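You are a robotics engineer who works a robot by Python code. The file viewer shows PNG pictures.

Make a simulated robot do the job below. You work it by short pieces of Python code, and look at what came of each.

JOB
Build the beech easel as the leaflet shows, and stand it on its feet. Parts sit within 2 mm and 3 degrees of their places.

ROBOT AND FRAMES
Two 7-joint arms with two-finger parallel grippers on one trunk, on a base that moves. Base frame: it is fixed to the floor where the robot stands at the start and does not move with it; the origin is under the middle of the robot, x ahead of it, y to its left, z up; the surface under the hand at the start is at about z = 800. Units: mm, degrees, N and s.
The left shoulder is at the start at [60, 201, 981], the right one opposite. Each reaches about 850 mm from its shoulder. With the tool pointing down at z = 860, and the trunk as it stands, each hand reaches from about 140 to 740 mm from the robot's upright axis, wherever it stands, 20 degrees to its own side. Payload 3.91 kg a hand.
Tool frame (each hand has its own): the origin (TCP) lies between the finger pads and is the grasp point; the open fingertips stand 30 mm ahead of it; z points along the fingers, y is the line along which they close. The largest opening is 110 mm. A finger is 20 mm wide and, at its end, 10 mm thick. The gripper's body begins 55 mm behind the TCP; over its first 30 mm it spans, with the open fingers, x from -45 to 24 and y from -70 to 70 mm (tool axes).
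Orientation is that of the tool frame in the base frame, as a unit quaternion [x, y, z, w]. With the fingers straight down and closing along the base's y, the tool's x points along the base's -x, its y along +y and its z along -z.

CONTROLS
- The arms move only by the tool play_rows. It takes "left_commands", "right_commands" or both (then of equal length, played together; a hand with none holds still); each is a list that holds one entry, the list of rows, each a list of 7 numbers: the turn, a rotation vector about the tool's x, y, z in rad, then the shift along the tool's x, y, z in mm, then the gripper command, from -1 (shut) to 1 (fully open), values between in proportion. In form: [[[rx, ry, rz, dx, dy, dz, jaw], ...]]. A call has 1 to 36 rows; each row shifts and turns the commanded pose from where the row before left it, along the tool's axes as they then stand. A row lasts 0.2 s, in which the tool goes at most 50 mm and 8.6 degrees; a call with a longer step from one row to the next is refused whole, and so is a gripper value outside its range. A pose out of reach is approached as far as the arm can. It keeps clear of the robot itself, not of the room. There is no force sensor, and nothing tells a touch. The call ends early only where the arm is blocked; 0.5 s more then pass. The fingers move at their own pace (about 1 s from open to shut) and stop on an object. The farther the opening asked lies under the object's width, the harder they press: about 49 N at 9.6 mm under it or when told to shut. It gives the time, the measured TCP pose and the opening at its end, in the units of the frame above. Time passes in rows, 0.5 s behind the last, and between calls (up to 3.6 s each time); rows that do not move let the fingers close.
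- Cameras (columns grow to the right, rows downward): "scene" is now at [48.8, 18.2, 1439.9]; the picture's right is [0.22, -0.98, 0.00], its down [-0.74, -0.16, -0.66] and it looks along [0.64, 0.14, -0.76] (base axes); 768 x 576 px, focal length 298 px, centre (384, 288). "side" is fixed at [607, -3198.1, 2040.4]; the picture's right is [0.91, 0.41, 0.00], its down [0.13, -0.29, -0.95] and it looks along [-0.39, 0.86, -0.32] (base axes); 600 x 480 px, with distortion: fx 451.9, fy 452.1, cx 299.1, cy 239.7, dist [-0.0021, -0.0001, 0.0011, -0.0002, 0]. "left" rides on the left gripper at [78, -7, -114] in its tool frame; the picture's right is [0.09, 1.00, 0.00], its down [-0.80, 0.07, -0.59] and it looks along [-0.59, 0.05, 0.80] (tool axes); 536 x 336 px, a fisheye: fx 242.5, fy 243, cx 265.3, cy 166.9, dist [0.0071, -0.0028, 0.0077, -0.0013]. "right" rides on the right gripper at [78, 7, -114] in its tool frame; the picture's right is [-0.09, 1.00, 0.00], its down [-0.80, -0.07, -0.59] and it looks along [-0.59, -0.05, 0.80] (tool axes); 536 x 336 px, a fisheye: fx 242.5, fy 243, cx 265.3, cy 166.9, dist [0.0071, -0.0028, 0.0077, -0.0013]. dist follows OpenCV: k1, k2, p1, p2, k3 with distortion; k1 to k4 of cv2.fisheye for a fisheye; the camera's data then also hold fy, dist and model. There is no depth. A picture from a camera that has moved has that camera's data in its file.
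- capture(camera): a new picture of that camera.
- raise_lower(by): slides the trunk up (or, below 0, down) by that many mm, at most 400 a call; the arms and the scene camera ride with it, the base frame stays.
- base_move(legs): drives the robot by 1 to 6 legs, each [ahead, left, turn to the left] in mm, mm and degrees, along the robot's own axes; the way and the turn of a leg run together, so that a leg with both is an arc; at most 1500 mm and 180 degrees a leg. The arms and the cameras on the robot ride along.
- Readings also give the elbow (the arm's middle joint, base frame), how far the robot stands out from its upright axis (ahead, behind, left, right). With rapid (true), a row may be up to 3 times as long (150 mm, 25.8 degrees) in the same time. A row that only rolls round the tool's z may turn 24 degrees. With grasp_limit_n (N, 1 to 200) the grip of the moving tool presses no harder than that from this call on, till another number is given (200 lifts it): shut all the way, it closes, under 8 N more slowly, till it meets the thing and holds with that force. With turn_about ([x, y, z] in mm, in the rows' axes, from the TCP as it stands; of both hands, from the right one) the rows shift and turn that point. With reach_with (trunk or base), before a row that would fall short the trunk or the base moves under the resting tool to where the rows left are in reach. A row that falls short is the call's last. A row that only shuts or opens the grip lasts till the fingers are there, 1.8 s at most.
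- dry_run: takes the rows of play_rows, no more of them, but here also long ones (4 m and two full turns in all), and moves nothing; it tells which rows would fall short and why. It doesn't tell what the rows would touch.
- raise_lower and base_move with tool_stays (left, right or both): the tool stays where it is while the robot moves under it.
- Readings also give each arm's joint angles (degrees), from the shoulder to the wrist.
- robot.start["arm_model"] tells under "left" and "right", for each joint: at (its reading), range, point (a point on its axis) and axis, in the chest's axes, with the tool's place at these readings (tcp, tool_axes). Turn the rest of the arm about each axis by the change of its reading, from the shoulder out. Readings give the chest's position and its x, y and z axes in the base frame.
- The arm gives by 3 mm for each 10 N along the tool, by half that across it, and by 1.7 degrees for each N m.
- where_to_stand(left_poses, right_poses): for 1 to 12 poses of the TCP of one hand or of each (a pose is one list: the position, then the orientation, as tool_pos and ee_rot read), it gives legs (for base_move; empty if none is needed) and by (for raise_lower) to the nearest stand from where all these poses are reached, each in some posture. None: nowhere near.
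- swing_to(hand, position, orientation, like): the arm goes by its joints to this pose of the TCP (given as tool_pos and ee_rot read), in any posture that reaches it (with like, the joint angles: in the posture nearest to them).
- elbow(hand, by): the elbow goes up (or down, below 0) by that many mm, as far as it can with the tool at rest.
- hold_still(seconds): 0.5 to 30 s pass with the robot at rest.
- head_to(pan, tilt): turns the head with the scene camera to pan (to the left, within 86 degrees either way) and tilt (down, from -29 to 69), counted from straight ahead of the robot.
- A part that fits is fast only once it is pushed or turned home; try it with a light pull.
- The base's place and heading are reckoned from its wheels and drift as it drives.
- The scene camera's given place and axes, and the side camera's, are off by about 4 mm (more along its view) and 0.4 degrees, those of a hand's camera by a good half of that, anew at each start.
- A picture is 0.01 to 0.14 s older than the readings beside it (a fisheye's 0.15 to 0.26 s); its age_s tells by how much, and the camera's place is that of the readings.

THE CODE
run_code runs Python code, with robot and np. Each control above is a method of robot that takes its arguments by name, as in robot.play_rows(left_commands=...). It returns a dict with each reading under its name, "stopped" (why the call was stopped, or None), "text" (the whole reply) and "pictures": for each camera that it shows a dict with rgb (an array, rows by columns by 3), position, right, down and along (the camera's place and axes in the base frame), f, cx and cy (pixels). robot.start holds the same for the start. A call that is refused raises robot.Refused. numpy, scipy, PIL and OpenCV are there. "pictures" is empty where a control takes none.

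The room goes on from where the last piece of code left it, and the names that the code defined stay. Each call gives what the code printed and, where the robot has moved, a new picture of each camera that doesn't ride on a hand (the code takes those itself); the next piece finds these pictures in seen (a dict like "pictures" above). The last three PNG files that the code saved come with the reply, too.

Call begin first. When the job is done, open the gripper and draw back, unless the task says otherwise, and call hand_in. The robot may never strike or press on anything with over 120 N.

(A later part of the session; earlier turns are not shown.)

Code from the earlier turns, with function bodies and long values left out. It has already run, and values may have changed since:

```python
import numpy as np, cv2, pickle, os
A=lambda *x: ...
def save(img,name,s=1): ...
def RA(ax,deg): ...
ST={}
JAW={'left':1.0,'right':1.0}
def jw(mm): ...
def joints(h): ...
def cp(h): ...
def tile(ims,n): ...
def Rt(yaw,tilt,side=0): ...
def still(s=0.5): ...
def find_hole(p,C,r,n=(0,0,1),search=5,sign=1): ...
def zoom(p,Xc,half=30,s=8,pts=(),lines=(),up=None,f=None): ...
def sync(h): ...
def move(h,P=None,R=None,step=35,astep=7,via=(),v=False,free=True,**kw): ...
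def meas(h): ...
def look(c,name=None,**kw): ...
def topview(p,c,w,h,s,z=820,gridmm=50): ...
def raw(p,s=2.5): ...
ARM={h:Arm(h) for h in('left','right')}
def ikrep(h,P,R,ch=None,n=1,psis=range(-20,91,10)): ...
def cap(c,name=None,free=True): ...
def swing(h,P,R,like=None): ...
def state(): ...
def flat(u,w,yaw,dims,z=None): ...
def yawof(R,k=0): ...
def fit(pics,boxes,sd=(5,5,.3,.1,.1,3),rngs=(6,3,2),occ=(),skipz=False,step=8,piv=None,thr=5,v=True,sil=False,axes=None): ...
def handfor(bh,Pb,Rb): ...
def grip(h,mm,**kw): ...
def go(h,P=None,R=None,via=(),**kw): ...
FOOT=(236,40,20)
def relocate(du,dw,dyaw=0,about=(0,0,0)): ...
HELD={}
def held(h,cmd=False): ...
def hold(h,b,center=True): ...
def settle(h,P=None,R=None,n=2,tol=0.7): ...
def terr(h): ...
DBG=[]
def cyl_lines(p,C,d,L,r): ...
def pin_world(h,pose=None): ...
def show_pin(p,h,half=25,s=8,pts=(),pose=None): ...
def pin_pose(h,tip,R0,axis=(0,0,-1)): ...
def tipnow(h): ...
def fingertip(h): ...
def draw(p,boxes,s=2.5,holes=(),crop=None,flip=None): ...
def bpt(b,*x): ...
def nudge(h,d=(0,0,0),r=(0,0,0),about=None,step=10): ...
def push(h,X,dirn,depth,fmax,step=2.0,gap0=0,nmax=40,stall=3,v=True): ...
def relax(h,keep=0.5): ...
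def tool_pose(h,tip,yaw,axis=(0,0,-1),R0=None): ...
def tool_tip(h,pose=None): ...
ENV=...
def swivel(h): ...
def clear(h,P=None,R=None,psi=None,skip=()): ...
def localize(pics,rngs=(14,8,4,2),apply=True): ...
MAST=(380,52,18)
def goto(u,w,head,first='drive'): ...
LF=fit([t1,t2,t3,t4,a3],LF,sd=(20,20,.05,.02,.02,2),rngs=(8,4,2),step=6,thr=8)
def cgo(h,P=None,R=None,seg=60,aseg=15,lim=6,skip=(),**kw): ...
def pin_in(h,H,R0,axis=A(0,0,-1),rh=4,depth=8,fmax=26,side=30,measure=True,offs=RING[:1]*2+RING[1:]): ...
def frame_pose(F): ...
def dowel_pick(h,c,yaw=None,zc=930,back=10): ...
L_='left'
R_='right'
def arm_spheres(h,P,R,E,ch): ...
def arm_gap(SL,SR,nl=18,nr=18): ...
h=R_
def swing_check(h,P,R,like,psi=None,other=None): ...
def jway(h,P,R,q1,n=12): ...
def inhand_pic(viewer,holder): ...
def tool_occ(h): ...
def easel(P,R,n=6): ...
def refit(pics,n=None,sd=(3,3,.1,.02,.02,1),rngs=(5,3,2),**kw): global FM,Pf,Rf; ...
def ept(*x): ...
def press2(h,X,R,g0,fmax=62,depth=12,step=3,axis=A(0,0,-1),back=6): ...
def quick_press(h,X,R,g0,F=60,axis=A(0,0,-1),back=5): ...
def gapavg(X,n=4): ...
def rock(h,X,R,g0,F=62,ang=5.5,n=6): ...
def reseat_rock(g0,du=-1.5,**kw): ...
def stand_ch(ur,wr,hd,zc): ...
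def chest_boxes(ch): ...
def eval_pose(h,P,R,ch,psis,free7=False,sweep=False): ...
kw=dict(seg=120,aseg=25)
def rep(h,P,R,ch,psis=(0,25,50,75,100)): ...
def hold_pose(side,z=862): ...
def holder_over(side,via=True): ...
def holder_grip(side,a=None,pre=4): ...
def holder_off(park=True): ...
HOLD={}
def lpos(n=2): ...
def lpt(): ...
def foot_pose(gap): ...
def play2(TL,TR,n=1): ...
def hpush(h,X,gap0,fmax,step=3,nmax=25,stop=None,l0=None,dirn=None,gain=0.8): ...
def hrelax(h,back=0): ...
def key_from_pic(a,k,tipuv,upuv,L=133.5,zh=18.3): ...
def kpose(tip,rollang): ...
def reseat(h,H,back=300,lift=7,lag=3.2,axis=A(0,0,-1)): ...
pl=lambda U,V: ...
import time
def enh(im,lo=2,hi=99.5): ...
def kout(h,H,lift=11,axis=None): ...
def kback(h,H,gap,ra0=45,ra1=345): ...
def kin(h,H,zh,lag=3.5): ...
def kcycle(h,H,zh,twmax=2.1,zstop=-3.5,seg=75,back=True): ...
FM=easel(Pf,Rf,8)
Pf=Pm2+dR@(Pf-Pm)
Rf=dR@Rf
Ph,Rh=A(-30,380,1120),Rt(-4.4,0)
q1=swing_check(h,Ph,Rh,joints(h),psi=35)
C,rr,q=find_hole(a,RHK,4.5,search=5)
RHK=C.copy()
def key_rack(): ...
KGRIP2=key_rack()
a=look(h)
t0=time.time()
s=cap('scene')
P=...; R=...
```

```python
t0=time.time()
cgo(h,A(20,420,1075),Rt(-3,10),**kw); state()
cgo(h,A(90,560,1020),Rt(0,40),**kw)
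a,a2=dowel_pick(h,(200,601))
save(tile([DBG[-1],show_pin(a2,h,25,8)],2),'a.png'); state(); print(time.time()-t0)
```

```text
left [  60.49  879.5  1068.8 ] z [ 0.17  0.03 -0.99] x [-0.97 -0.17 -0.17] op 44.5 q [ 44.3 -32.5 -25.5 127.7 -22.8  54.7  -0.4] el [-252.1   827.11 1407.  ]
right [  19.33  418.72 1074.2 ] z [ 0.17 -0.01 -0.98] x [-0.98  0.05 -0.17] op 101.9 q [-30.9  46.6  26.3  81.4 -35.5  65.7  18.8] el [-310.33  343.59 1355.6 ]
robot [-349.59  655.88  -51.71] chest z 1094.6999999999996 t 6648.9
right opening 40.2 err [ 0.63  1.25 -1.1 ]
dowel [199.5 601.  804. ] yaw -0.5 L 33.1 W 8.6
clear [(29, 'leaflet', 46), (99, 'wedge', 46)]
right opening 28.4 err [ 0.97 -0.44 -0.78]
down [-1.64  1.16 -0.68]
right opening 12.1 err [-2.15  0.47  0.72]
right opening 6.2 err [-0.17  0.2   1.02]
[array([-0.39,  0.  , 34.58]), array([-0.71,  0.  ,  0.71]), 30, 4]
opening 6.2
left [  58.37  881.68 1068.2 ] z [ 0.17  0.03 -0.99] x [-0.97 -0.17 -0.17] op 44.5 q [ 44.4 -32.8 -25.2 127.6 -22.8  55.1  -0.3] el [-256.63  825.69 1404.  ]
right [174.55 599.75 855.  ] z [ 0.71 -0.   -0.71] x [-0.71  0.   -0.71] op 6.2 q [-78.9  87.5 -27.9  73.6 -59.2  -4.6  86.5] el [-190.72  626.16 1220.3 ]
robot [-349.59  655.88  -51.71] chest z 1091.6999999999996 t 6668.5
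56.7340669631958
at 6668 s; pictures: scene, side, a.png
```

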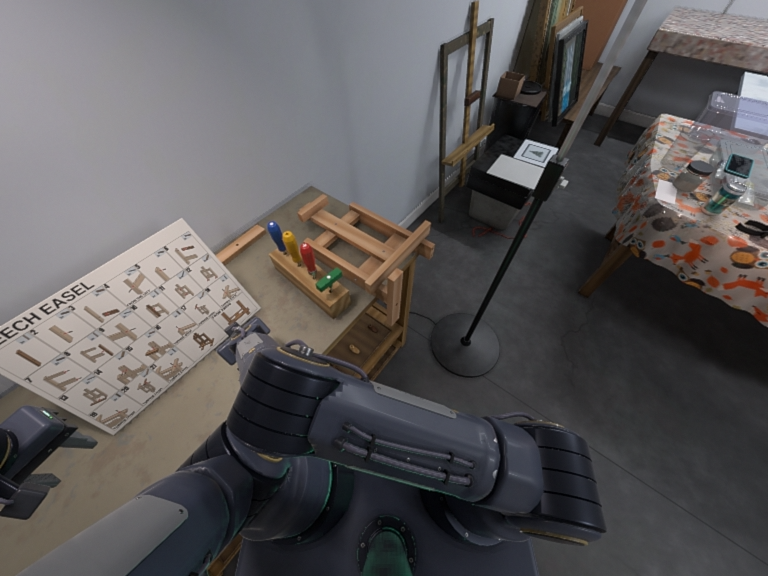

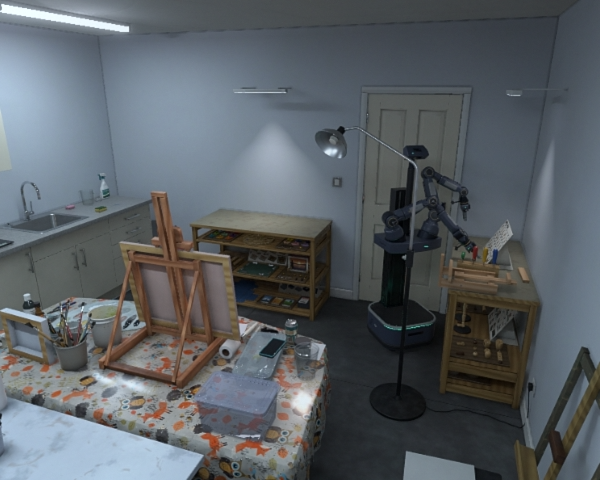

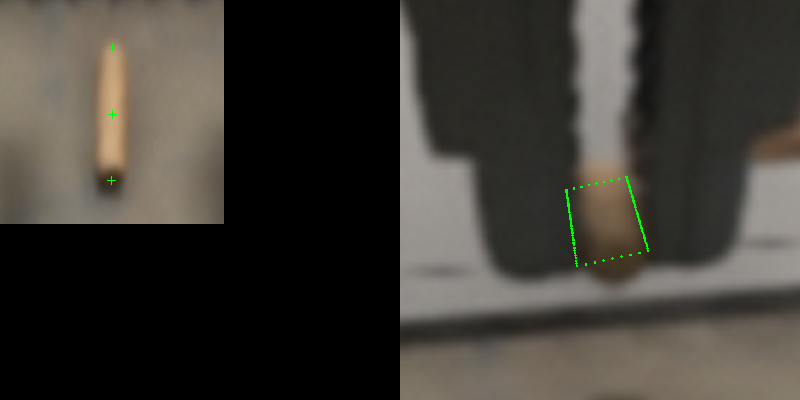

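```python
t0=time.time()
cgo(h,A(120,580,960),Rt(0,45),seg=120); cgo(h,A(30,470,1060),Rt(0,35),**kw); state()
chB=stand_ch(-345,425,-52,1093)
for psi in(0,20,40,60):
    for t in ARM[h].ik(ept(-170,-110,15)+A(-45,0,25),Rt(0,45),chB,[psi]):
        if abs(t[2][2])<110: print(psi,t[2].round(),t[3].round(),round(t[0]))
q1=swing_check(h,A(-120,290,1050),Rt(0,45),A(0,55,5,115,-70,-30,10),psi=25); print(time.time()-t0)
```

```text
right cmd [  30.  470. 1060.] err [-0.69 -3.04  1.9 ] [0.15 0.05 0.05] open 6.2
left [  59.24  880.1  1068.8 ] z [ 0.17  0.03 -0.99] x [-0.97 -0.17 -0.17] op 44.5 q [ 44.3 -32.6 -25.5 127.6 -22.7  54.8  -0.4] el [-251.03  825.42 1404.6 ]
right [  29.31  466.96 1061.9 ] z [ 0.57  0.   -0.82] x [-0.82  0.   -0.57] op 6.2 q [-37.3  38.9  18.9 102.5 -50.8  29.   37.6] el [-341.11  372.57 1385.  ]
robot [-349.59  655.88  -51.71] chest z 1094.5999999999995 t 6672.3
0 [-25.  54. -25. 119. -54. -37.  14.] [-283.   82. 1317.] 33
0 [ -25.   54.  -25.  119.  126.   37. -166.] [-283.   82. 1317.] 6
20 [ -4.  51.  -1. 119. -42. -23. -10.] [-351.   15. 1301.] 33
20 [ -4.  51.  -1. 119. 138.  23. 170.] [-351.   15. 1301.] 2
40 [ 16.  54.  23. 119.  -2. -16. -61.] [-416.  -38. 1254.] 33
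60 [  32.   63.   43.  119.   40.  -22. -115.] [-472.  -72. 1182.] 33
60 [  32.   63.   43.  119. -140.   22.   65.] [-472.  -72. 1182.] 24
q [-37.  39.  19. 102. -51.  29.  38.] -> [  -1.   17.   14.  124. -149.  -10.  109.] m15 arm (86, 'footA', 42, np.float64(1.0)) other 169 load (999,) load-other 999 self 999 tcp [-120.  290. 1050.] [  31.  469. 1093.]
11.221303462982178
at 6672 s; pictures: scene, side
```

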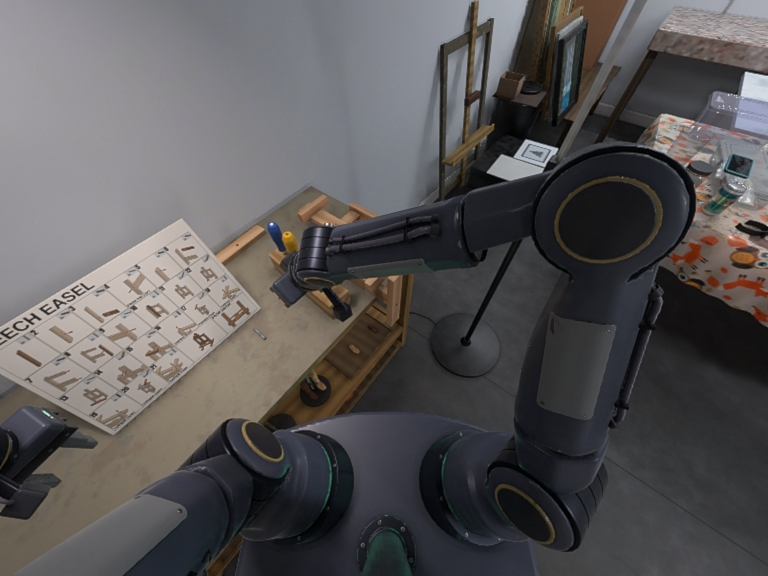

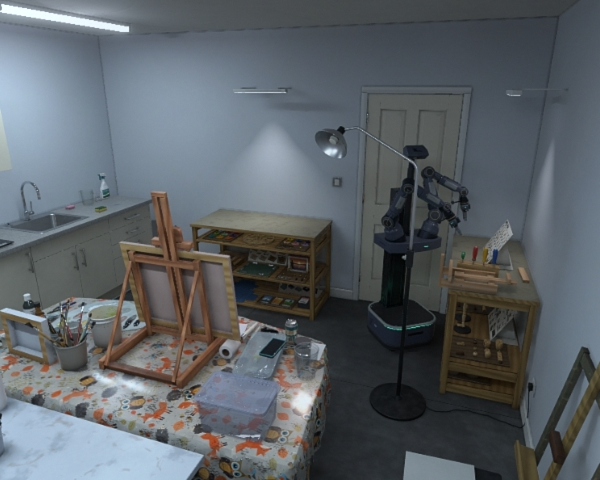

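```python
t0=time.time()
cgo(h,A(-70,370,1080),Rt(0,25),**kw)
goto(-345,425,-52)
a=look(h); b=cap(L_); s=cap('scene')
Fq=fit([a],FM,sd=(12,12,.1,.02,.02,1.5),rngs=(12,7,4,2)); Pq,Rq=frame_pose(Fq); print('easel appears',Pq-Pf,yawof(Rq)-yawof(Rf))
lf_=localize([b],apply=False); print(lf_[0]-LF[0])
save(tile([draw(a,Fq,1.8),draw(b,[lf_],1.8)],2),'a.png'); state(); print(time.time()-t0)
```

```text
base [-345.43  422.61  -51.71] None [444.0, 287.0, 499.0, 343.0]
fit d [-0.51 -6.31 -1.36  0.   -0.01  0.2 ] n 425 med px 0.22 sd [0.13 0.06 0.15 0.02 0.02 0.03] -> P [122.3  253.12 826.64] yaw 1.30
easel appears [-0.12 -6.31 -1.36] 0.20022711010325467
fit d [-1.39 -4.93 -0.   -0.   -0.    0.19] n 88 med px 0.04 sd [0.16 0.19 0.05 0.02 0.02 0.07] -> P [305.37 708.27 935.59] yaw -88.81
[-1.39 -4.93 -0.  ]
left [  64.83  642.3  1069.3 ] z [ 0.17  0.03 -0.99] x [-0.97 -0.17 -0.17] op 44.5 q [ 44.3 -32.6 -25.5 127.6 -22.7  54.8  -0.4] el [-247.33  587.87 1405.8 ]
right [ -64.15  132.61 1079.8 ] z [ 0.42  0.   -0.91] x [-0.91  0.   -0.42] op 6.2 q [-14.6  25.4  29.  109.1 -33.8  41.3  10.2] el [-434.81   97.36 1393.8 ]
robot [-345.52  422.72  -51.71] chest z 1094.3999999999996 t 6677.8
29.045621633529663
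at 6678 s; pictures: scene, side, a.png
```

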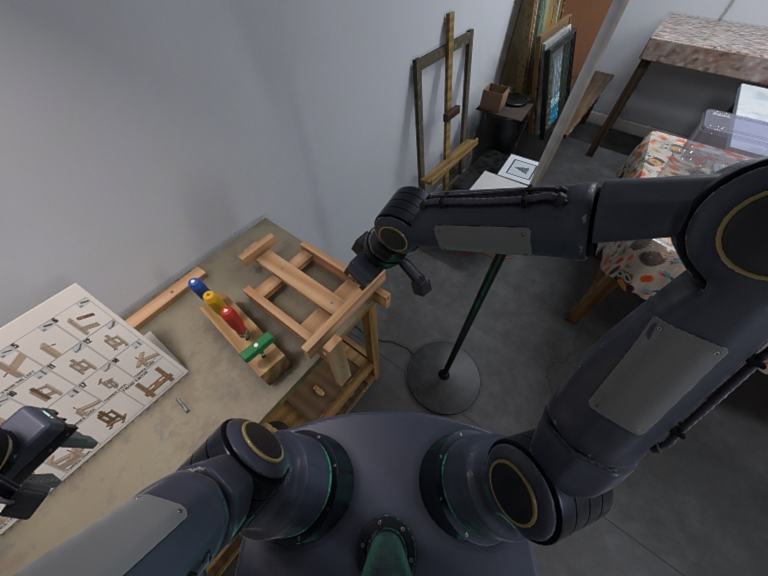

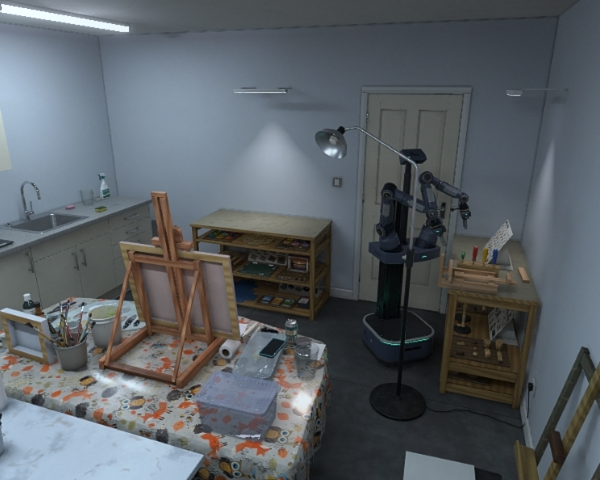

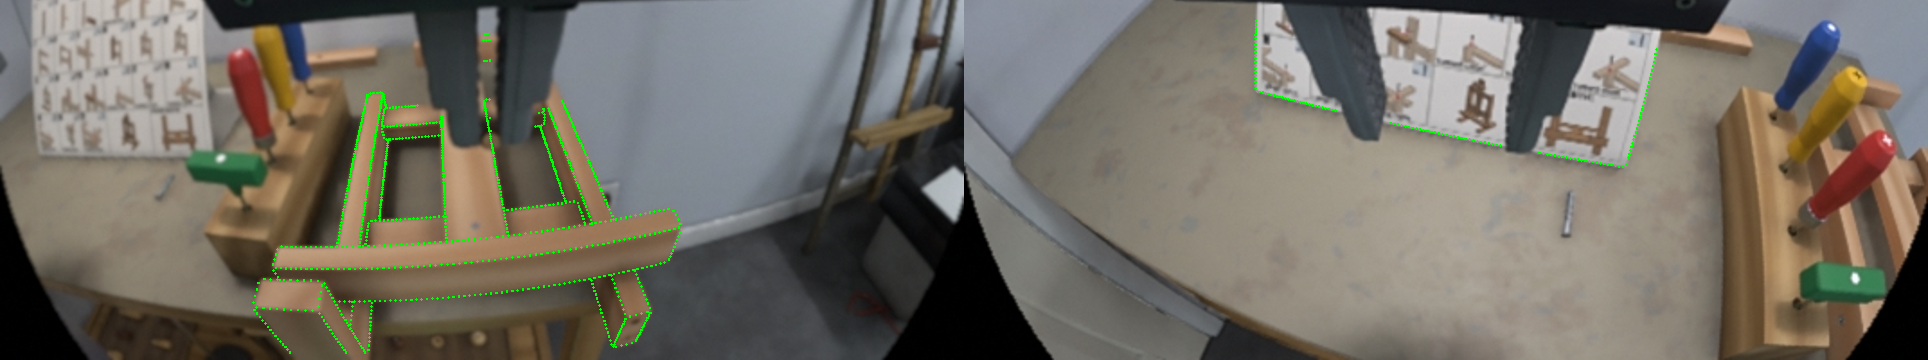

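```python
t0=time.time()
relocate(-0.1,-6.2,0.2,about=Pf*A(1,1,0))
EU_=Rf[:,0].copy(); HD=ept(-170,-110,15)
P,R=pin_pose(h,HD-EU_*55+A(0,-27,25),Rt(yawof(Rf),45),EU_); print(P)
q1=swing_check(h,P,R,A(-10,52,-10,119,-48,-28,0),psi=15)
print(ikrep(L_,*hold_pose(-1),n=2)); print(ikrep(L_,A(120,300,1075),Rt(0,0),n=2)); print(time.time()-t0)
```

```text
[-137.68    7.39  892.14]
q [-15.  25.  29. 109. -34.  41.  10.] -> [ -1.  43.  -8. 121. -69. -25.  11.] m31 arm (60, 'stileB', 46, np.float64(0.79)) other 238 load (999,) load-other 999 self 999 tcp [-138.    6.  892.] [ -58.  141. 1082.]
l m53 psi20 [ -4  65   0  63 -24  57  72] el[  60  285 1238] | l m53 psi10 [-10  65 -11  63 -12  55  65] el[  36  270 1246]
l m45 psi-20 [-62  36 -90 107  19  65  19] el[-146  393 1413] | l m45 psi-10 [-61  28 -83 107  10  63  28] el[-124  432 1423]
0.08592009544372559
at 6678 s; pictures: none, as the robot has not moved
```

```python
t0=time.time()
swing(h,P,R,q1)
cgo(L_,A(160,400,1075),Rt(0,0),**kw); print(joints(L_),ST['left_elbow'],swivel(L_))
aL=holder_over(-1); print(joints(L_),ST['left_elbow'],swivel(L_))
holder_grip(-1,aL)
P,R=pin_pose(h,HD-EU_*16+A(0,-27,0),Rt(yawof(Rf),45),EU_); go(h,P,R,step=20); settle(h,n=1); a=look(h)
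C,rr,q=find_hole(a,HD,4,n=EU_,search=4); print('hole',C,C-HD,rr,q)
Fq=fit([a],FM,sd=(3,3,1,.02,.02,1),rngs=(5,3,2)); Pq,Rq=frame_pose(Fq); print(Pq+Rq@A(-170,-110,15))
save(tile([enh(zoom(a,HD+A(0,-12,0),(40,30),9,pts=[C,HD,tipnow(h)],lines=cyl_lines(a,*pin_world(h)))),draw(a,Fq,2.2)],2),'a.png'); print(time.time()-t0)
```

```text
right swung [-137.16    6.65  892.2 ] err [ 0.52 -0.74  0.06] joints [  1.3  42.   -5.2 121.6 -69.1 -23.7  10.2] None
[ 32.8  -0.8  12.7 109.6 -20.3  65.5  39.2] [ -58.77  581.6  1410.4 ] 22.310088161793946
[  2.6  60.1  17.7  64.1 -39.2  65.5  79.1] [  88.58  322.55 1247.6 ] 35.88702711829218
fit d [ 0.46  1.47  0.06 -0.17  0.   -0.36] n 151 med px 0.26 sd [0.14 0.1  0.08 0.05 0.02 0.05] -> P [123.27 260.91 828.06] yaw 0.74
left opening 25.5 err [-0.59 -0.07  1.2 ]
left opening 19.4 err [-0.61 -0.27  1.4 ]
holder 19.4 (array([-0.38, -0.52,  5.2 ]), array([ 0.23, -0.41,  0.23]))
hole [-42.94  36.28 842.83] [-0.    0.07 -0.17] 3.549263531315761 0.7270349
fit d [ 0.35  0.88 -0.76 -0.    0.03  0.09] n 193 med px 0.38 sd [0.16 0.51 0.11 0.02 0.03 0.15] -> P [123.15 260.32 827.24] yaw 1.20
[-42.21  36.82 842.34]
126.60322308540344
at 6703 s; pictures: scene, side
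```

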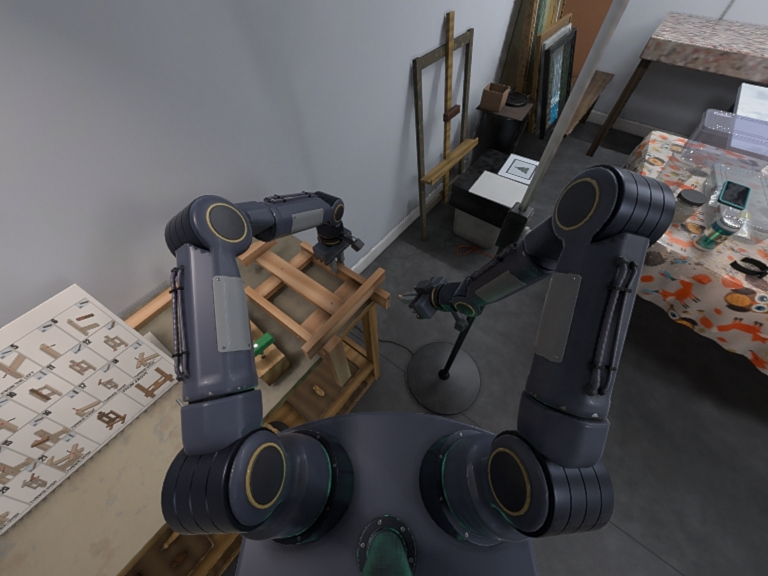

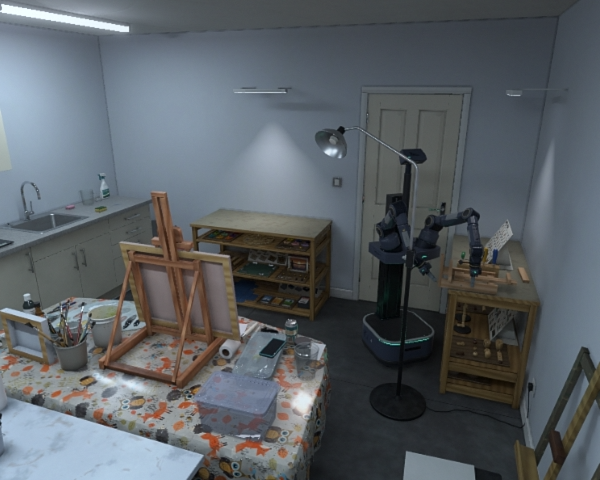

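View /workdir/runs/start0/a.png

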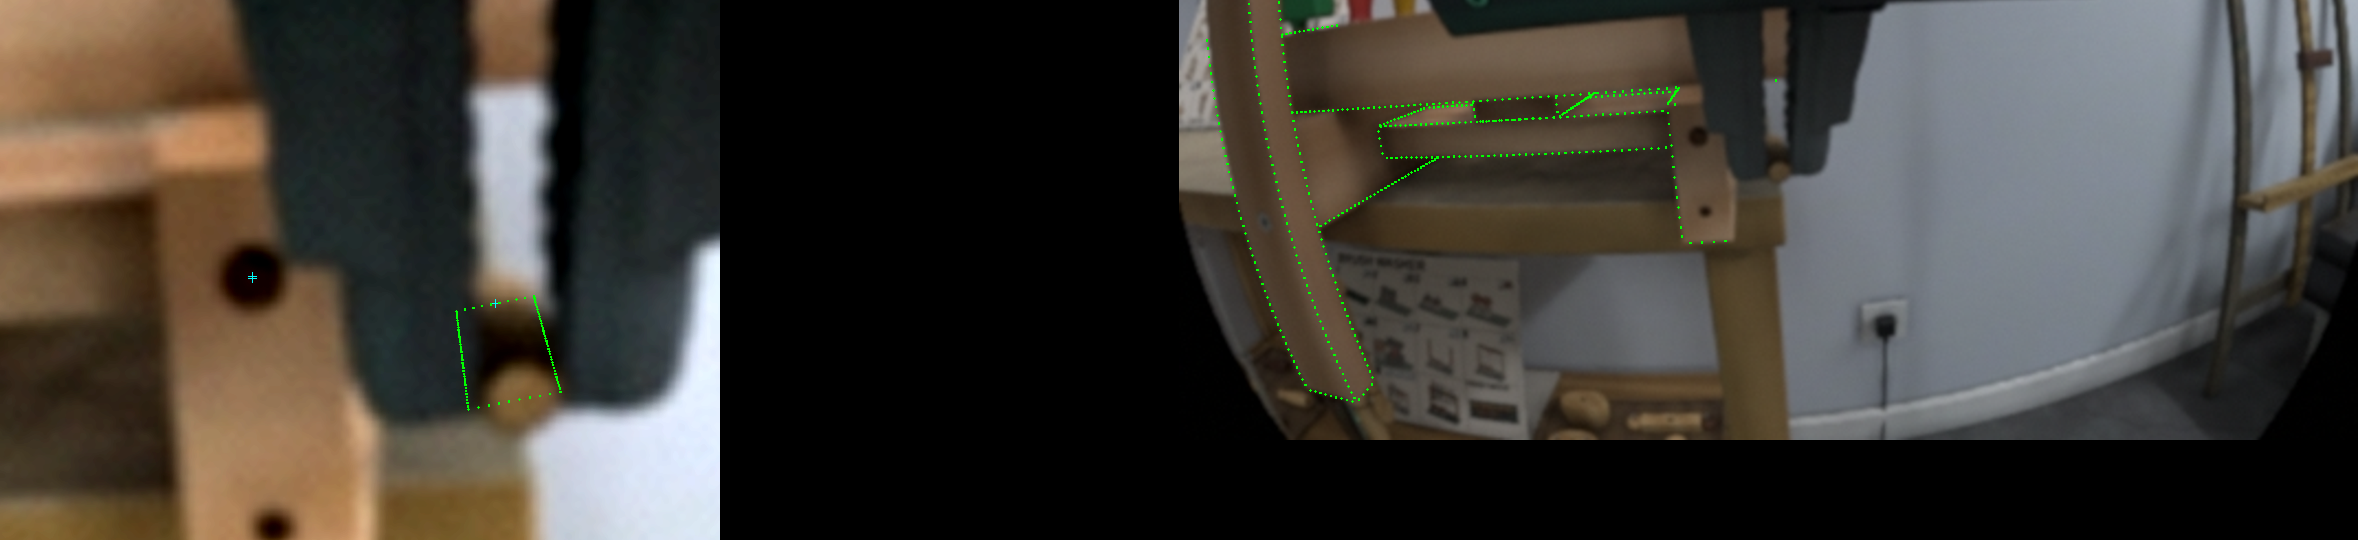

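```python
t0=time.time()
HD=A(-42.6,36.5,842.7); R0=Rt(yawof(Rf),45)
P,R=pin_pose(h,HD-EU_*10,R0,EU_); go(h,P,R,step=15); settle(h,n=1); go(h,P+EU_*6.5,R,step=4)
l0=lpt()
pin_in(h,HD+A(0,0.4,0),R0,axis=EU_,depth=9.5,fmax=24,measure=False); print(lpt()-l0,tipnow(h)-HD); print(time.time()-t0)
```

```text
push 1.4:3N -1.2:0N -2.2:1N -3.0:4N -3.4:8N | lat [-0.02  1.04  0.34] rot [0.05 0.22 0.02]
push -2.4:8N -3.9:10N -4.7:15N -5.0:22N -7.4:20N -7.4:29N | lat [ 0.01 -0.53  0.07] rot [ 0.09 -0.53  0.08]
[ 1.19  0.23 -0.48] [8.46 0.16 0.89]
215.4143431186676
at 6727 s; pictures: scene, side, pin.png
```

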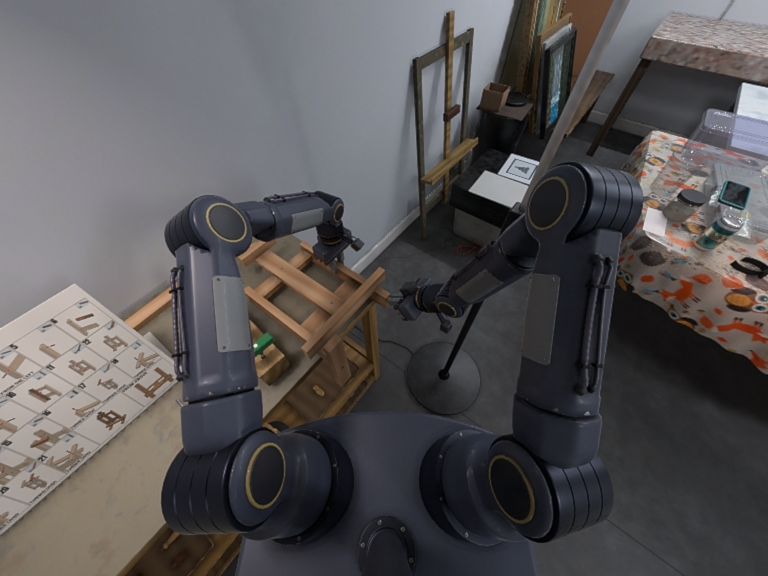

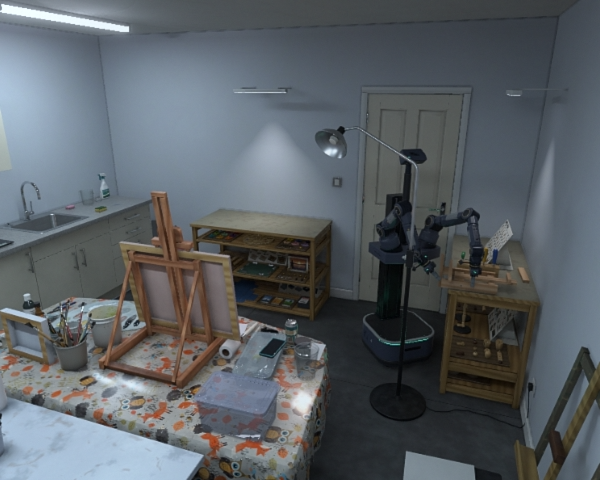

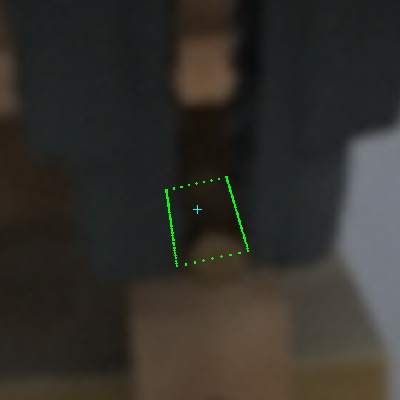

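```python
t0=time.time()
grip(h,30); move(h,cp(h)-EU_*50+A(0,0,5),free=False,step=20); sync(h)
R9=Rt(yawof(Rf),90); P=HD-EU_*(30+23+25)+A(0,-30,0)
JAW[h]=jw(0); go(h,P,R9,step=30); settle(h,n=1); a=look(h); state()
E0=HD+EU_*1.2
save(enh(zoom(a,HD-EU_*10,(30,30),10,pts=[E0,E0-EU_*22.7],lines=cyl_lines(a,E0-EU_*11.35,EU_,22.7,4))),'a.png'); print(time.time()-t0)
```

```text
right opening 30.3 err [-0.2  -1.66  0.33]
left [147.86  41.3  862.4 ] z [ 0.01  0.01 -1.  ] x [-1.   -0.02 -0.01] op 19.4 q [  3.   64.8  15.2  64.  -40.3  60.4  80.2] el [  86.71  308.05 1223.6 ]
right [-121.96    5.92  842.7 ] z [1.   0.02 0.  ] x [ 0. -0. -1.] op 0.0 q [ 20.   74.3  -5.1 107.8 -72.3 -79.7 -13.1] el [-381.97  -66.46 1142.7 ]
robot [-344.44  430.56  -51.91] chest z 1093.9999999999995 t 6733.6
37.47511959075928
at 6734 s; pictures: scene, side, a.png
```

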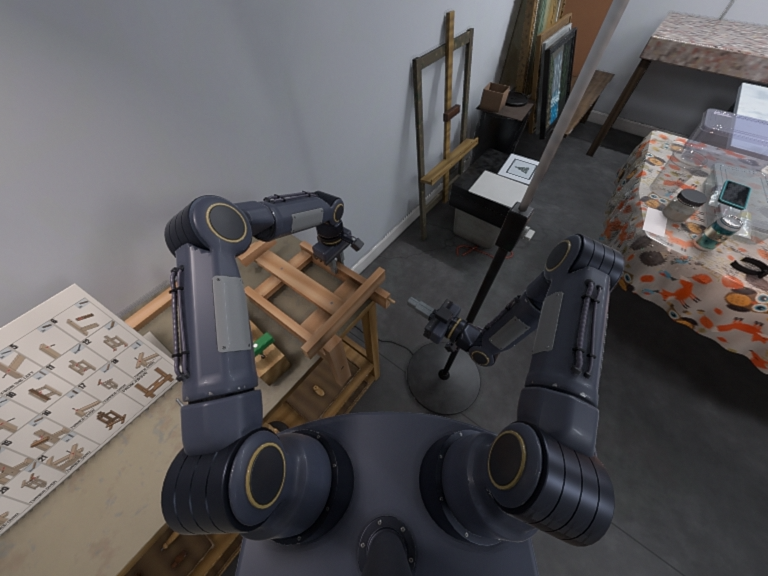

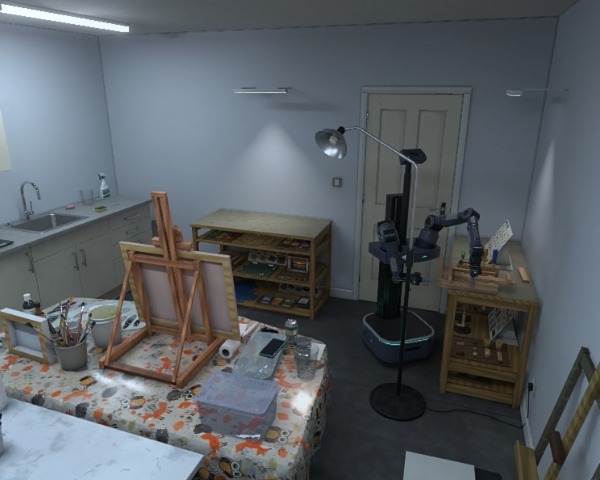

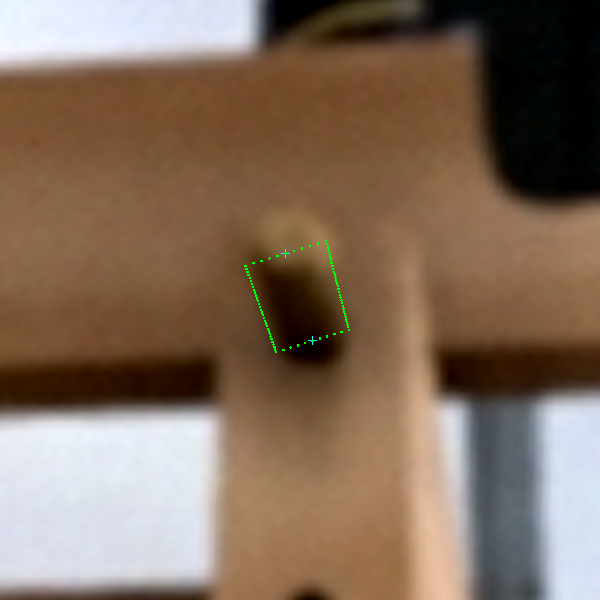

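```python
t0=time.time()
HD=A(-42.0,36.3,843.0)
P=HD-EU_*(30+26); go(h,P-EU_*8,R9,step=20); go(h,P,R9,step=8); settle(h,n=1)
t=fingertip(h); g=-(t-HD)@EU_; l0=lpt()
g,F=hpush(h,t,g,54,step=4,nmax=14,dirn=EU_); hrelax(h,3)
print(terr(L_),lpt()-l0); print(time.time()-t0)
```

```text
hpush 23.3:7N(0.0/0) 22.9:18N(0.2/0) 21.0:20N(1.6/0) 19.9:26N(2.8/1) 18.2:33N(3.1/3) 15.2:36N(3.0/5) 13.5:45N(2.5/7) 11.1:45N(4.3/9) 9.9:54N(4.4/11) | lat [-0.13 -0.86] rot [ 0.37  0.05 -0.41]
(array([ 0.42, -0.45,  4.22]), array([ 0.4 , -1.31,  0.79])) [ 4.37  0.3  -0.23]
108.772536277771
at 6748 s; pictures: scene, side
```

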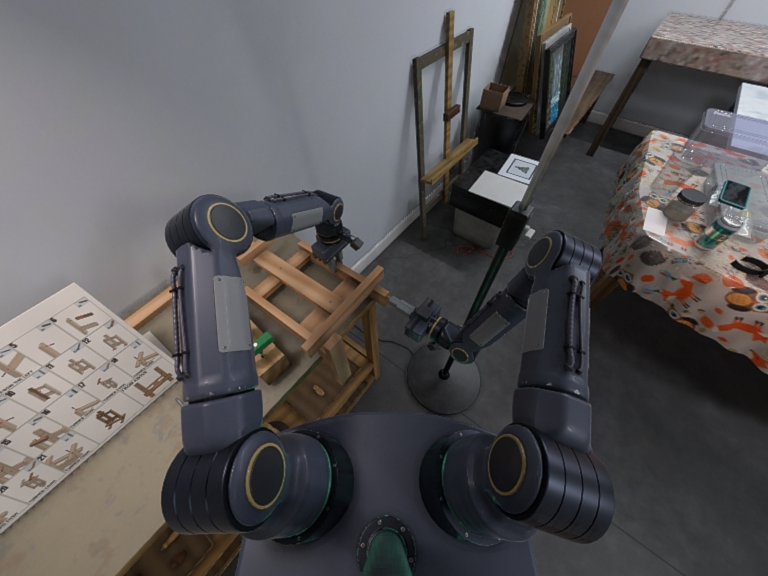

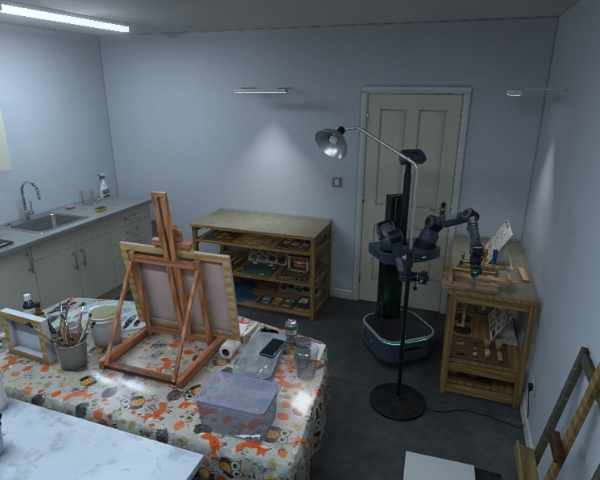

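```python
t0=time.time()
def touch(h,dmax=14,step=1.5,F=6):
    P0=cp(h); out=[]
    for i in range(int(dmax/step)):
        nudge(h,EU_*step); e=-terr(h)[0]@EU_
        if e>F*.3: break
    u=np.mean([fingertip(h)@EU_,(still(),fingertip(h)@EU_)[1]]); return u,e,lpt()@EU_
nudge(h,-EU_*3); sync(h); print(fingertip(h))
u1,e1,d1=touch(h,step=2); print(u1,e1,d1)
P=cp(h); go(h,P-EU_*7,free=False); go(h,P-EU_*7+A(0,0,-30),free=False); go(h,P+EU_*4+A(0,0,-30),free=False,step=6)
u2,e2,d2=touch(h,step=2); print(u2,e2,d2); print('proud',u2-u1-(d2-d1))
go(h,cp(h)-EU_*45+A(0,0,0),free=False); go(h,cp(h)+A(0,-45,30),free=False); sync(h); a=look(h)
refit([a],8,sd=(5,3,.1,.02,.02,1),rngs=(7,4,2)); E0=ept(-170,-110,15)
save(enh(zoom(a,E0-EU_*5,(30,30),10,pts=[E0,E0-EU_*11],lines=cyl_lines(a,E0-EU_*5.5,EU_,11,4))),'a.png'); print(time.time()-t0)
```

```text
[-53.37  37.88 841.98]
-47.14552480243657 2.539912478950774 153.20543461738845
-37.43122294565728 2.82199751705696 153.25434836153104
proud 9.665388112636691
fit d [ 2.02  2.57 -0.25 -0.01 -0.01  1.18] n 257 med px 0.48 sd [0.17 0.31 0.09 0.02 0.02 0.09] -> P [124.83 262.01 827.75] yaw 2.28
easel [129.21 152.1  828.  ] yaw 2.28
131.85794472694397
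at 6761 s; pictures: scene, side, a.png
```

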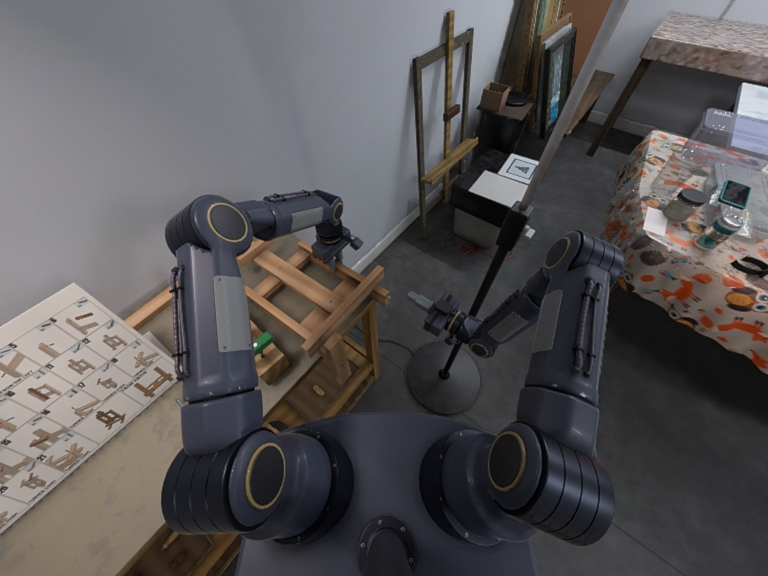

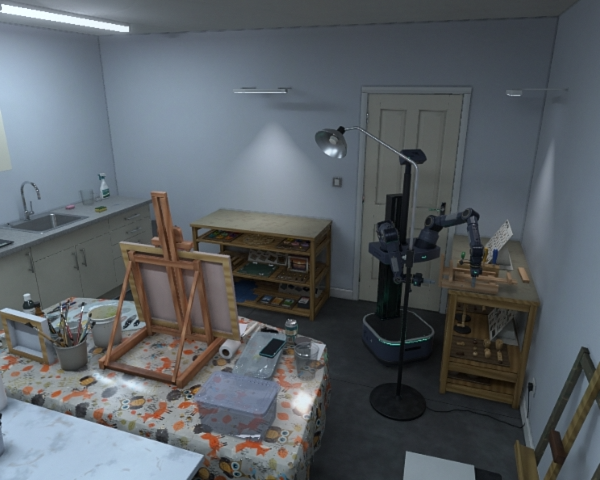

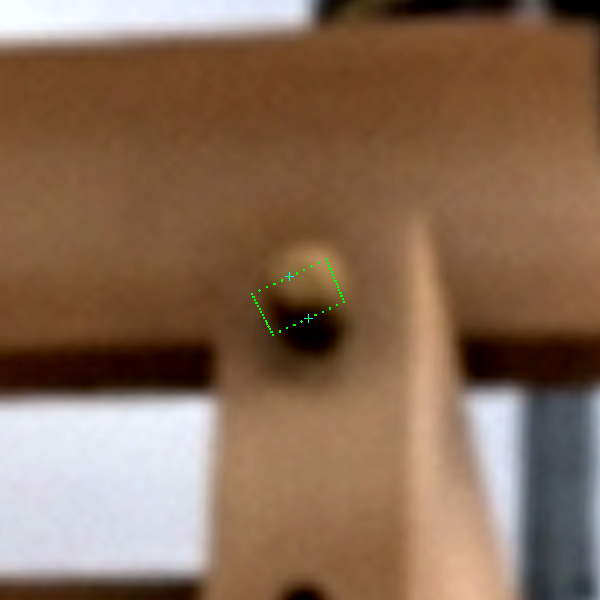

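```python
t0=time.time()
HOLD.update(R=Rt(yawof(Rf),0))
holder_off()
JAW[L_]=jw(110)
cgo(L_,A(330,250,1075),Rt(45,0),**kw); print(joints(L_),ST['left_elbow'],swivel(L_))
cgo(L_,A(445,400,1040),Rt(85.3,0),**kw); print(joints(L_),ST['left_elbow'],swivel(L_),clear(L_))
print(clear(L_,A(455,405,833),Rt(85.3,0)),clear(L_,A(455,405,930),Rt(85.3,0)))
cgo(L_,A(450,402,930),Rt(85.3,0),seg=60); settle(L_,n=1); a=look(L_); print(joints(L_),ST['left_elbow'],swivel(L_),clear(L_))
FB=flat(482,407,94.0,FOOT); FB=fit([a],FB,sd=(10,10,.2,.1,.1,4),rngs=(14,8,4,2),skipz=True)
hs=[find_hole(a,bpt(FB,x,0,10),4.5,search=3) for x in(-15,15)]; print(hs)
save(draw(a,[FB],2.5,holes=[x[0] for x in hs]),'a.png'); print(time.time()-t0)
```

```text
left opening 44.4 err [ 1.17 -1.82 -1.2 ]
left cmd [ 264.01  180.4  1075.  ] err [ 1.2  -0.41  3.4 ] [ 0.04  0.36 -0.13] open 109.9
[ 22.4  37.2  13.   57.3 -27.6  82.4  87.3] [  98.25  462.64 1318.  ] 29.956798229344052
[ 37.1  46.5   3.7  34.4 -18.8  87.4 101.5] [ 145.27  487.13 1262.9 ] 18.88983153525143 [(33, 'backwall', 19), (65, 'leaflet', 34), (94, 'tools', 46)]
[(25, 'backwall', 18), (26, 'leaflet', 12), (63, 'rack', 44)] [(25, 'backwall', 18), (54, 'leaflet', 35), (74, 'rack', 46)]
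[ 40.8  52.8   4.4  42.1 -19.9  73.2 102.6] [ 162.62  491.53 1227.4 ] 18.86058387395203 [(30, 'backwall', 18), (55, 'leaflet', 35), (69, 'rack', 46)]
fit d [ 2.49  0.14  0.    0.    0.   -0.56] n 24 med px 0.03 sd [0.61 9.98 0.2  0.1  0.1  0.11] -> P [484.49 407.14 810.  ] yaw 93.44
[(array([484.76, 398.57, 820.  ]), 3.897546779096846, np.float32(0.16891432)), (array([480.28, 421.08, 820.  ]), 3.4476695700781073, np.float32(0.004605674))]
37.46572709083557
at 6775 s; pictures: scene, side, a.png
```

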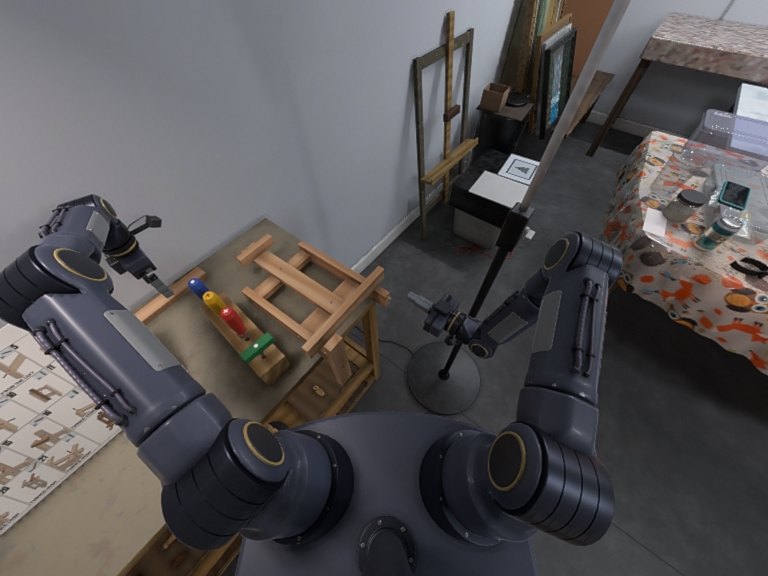

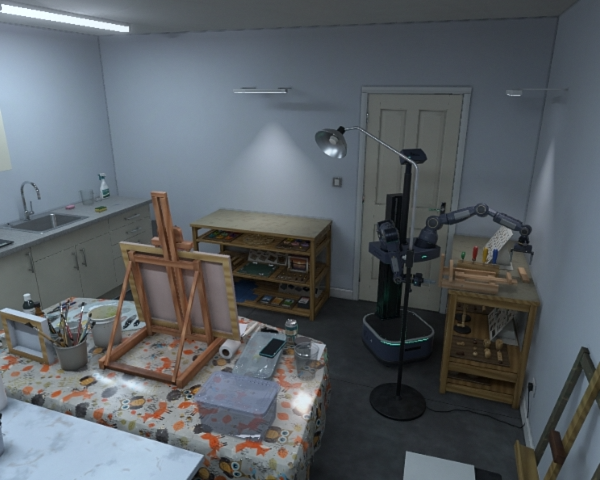

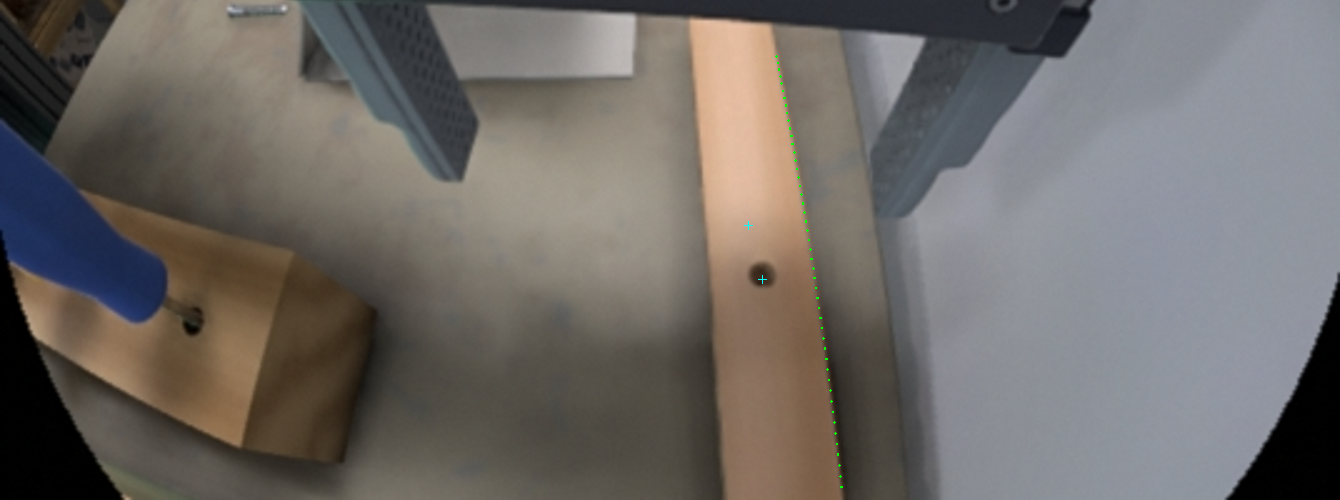

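```python
t0=time.time()
C,rr,q=find_hole(a,A(484.8,400.5,820),5,search=2); print(C,rr,q)
FB=flat(*(C+RA([0,0,1],93.4)@A(15,0,0))[:2],93.4,FOOT)
Rg=Rt(93.4,0); Pg=FB[0]+FB[1][:,1]*28; Pg[2]=833; print(Pg,clear(L_,Pg,Rg))
cgo(L_,Pg+A(0,0,35),Rg,seg=40); settle(L_,n=1); cgo(L_,Pg,Rg,step=12); still()
grip(L_,75); grip(L_,48); grip(L_,0)
FB[0]=FB[0]+FB[1][:,1]*28; hold(L_,FB)
cgo(L_,Pg+A(0,-8,30),Rg,step=15); a=look(L_); print(clear(L_))
b=held(L_); C,rr,q=find_hole(a,bpt(b,-15,0,10),5,search=4); print(b[1].T@(C-bpt(b,-15,0,10)),rr,q)
save(draw(a,[b],2.5,holes=[C]),'a.png'); print(time.time()-t0)
```

```text
[484.72 400.3  820.  ] 4.988802055698207 0.7541027
[455.88 413.61 833.  ] [(19, 'leaflet', 12), (24, 'backwall', 39), (63, 'rack', 44)]
left opening 74.6 err [-0.92  0.4  -2.6 ]
left opening 47.9 err [-0.11  0.43 -1.7 ]
left opening 39.4 err [ 0.22  0.8  -2.1 ]
in hand [ 1.   -0.   21.36] y was 0.70
[(27, 'backwall', 21), (31, 'leaflet', 13), (82, 'rack', 36)]
[-0.68  1.24 -0.  ] 4.499215906858513 0.7126672
35.12657642364502
at 6785 s; pictures: scene, side, a.png
```

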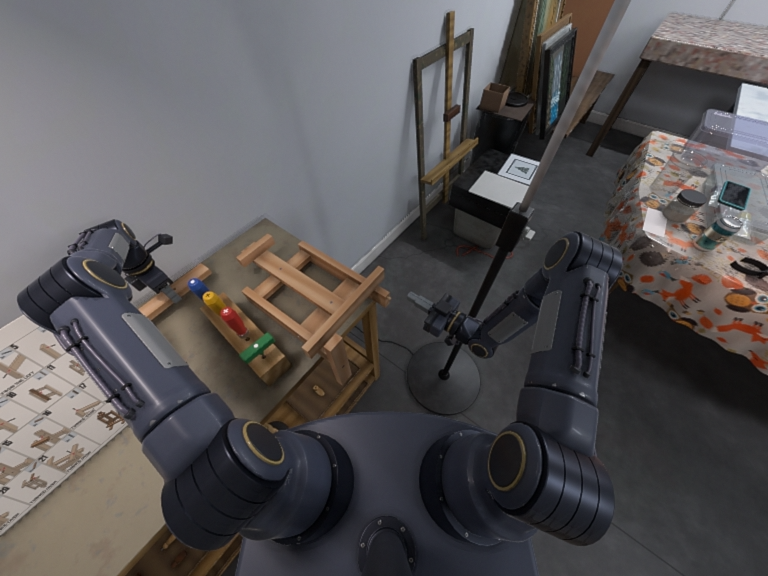

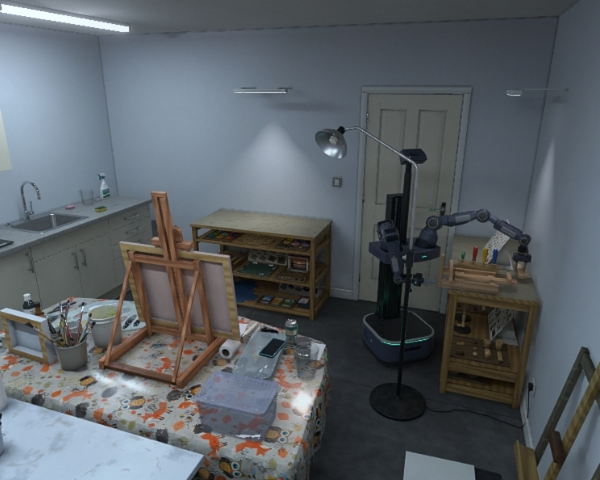

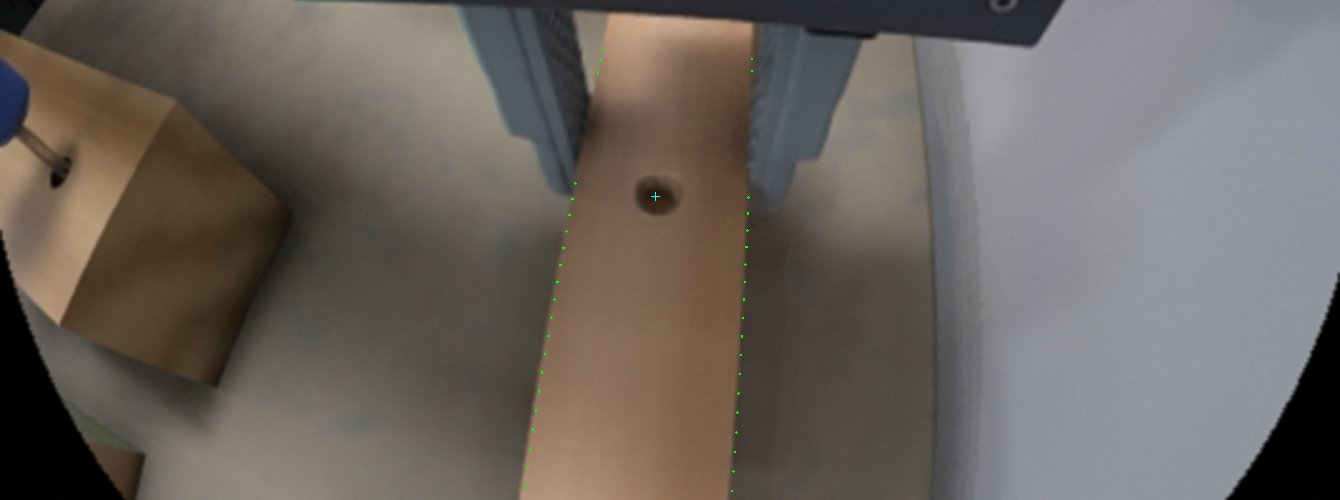

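```python
t0=time.time()
cgo(L_,A(452,365,950),Rg,seg=60); cgo(L_,A(440,345,1070),Rg,seg=70); print(joints(L_),ST['left_elbow'])
cgo(L_,A(330,230,1075),Rt(50,0),**kw)
Pb=ept(25,-0.8,38); Rb=Rf.copy()
P,R=handfor(HELD[L_],Pb,Rb); print(P,yawof(R))
cgo(L_,A(P[0]+10,P[1],1040),R,**kw); cgo(L_,P+A(0,0,45),R,seg=80); settle(L_,n=1); a=look(L_); print(joints(L_),ST['left_elbow'])
Fq=fit([a],FM,sd=(3,3,.1,.02,.02,1),rngs=(5,3,2),occ=[[*held(L_)[:2],held(L_)[2]-2,held(L_)[3]+2]]); Pq,Rq=frame_pose(Fq); print(Pq,yawof(Rq),MAST)
save(draw(a,Fq+[held(L_)],2.5),'a.png'); print(time.time()-t0)
```

```text
[ 29.8  50.    1.5  25.7 -18.9  93.7 113.3] [ 146.58  451.78 1252.2 ]
[155.26 152.33 887.36] -177.72017054057727
nearest (17, 'ledge', -1, [155.0, 152.0, 932.0])
[ 10.8  43.   15.7  88.2 -38.   56.7  78.3] [  91.1   407.45 1310.  ]
fit d [-1.2  -1.62  0.14 -0.01  0.   -0.17] n 141 med px 0.12 sd [0.15 0.06 0.08 0.02 0.02 0.05] -> P [123.63 260.39 828.14] yaw 2.11
[127.67 150.46 828.16] 2.1056479986237537 (380, 52, 18)
48.27062010765076
at 6798 s; pictures: scene, side, a.png
```

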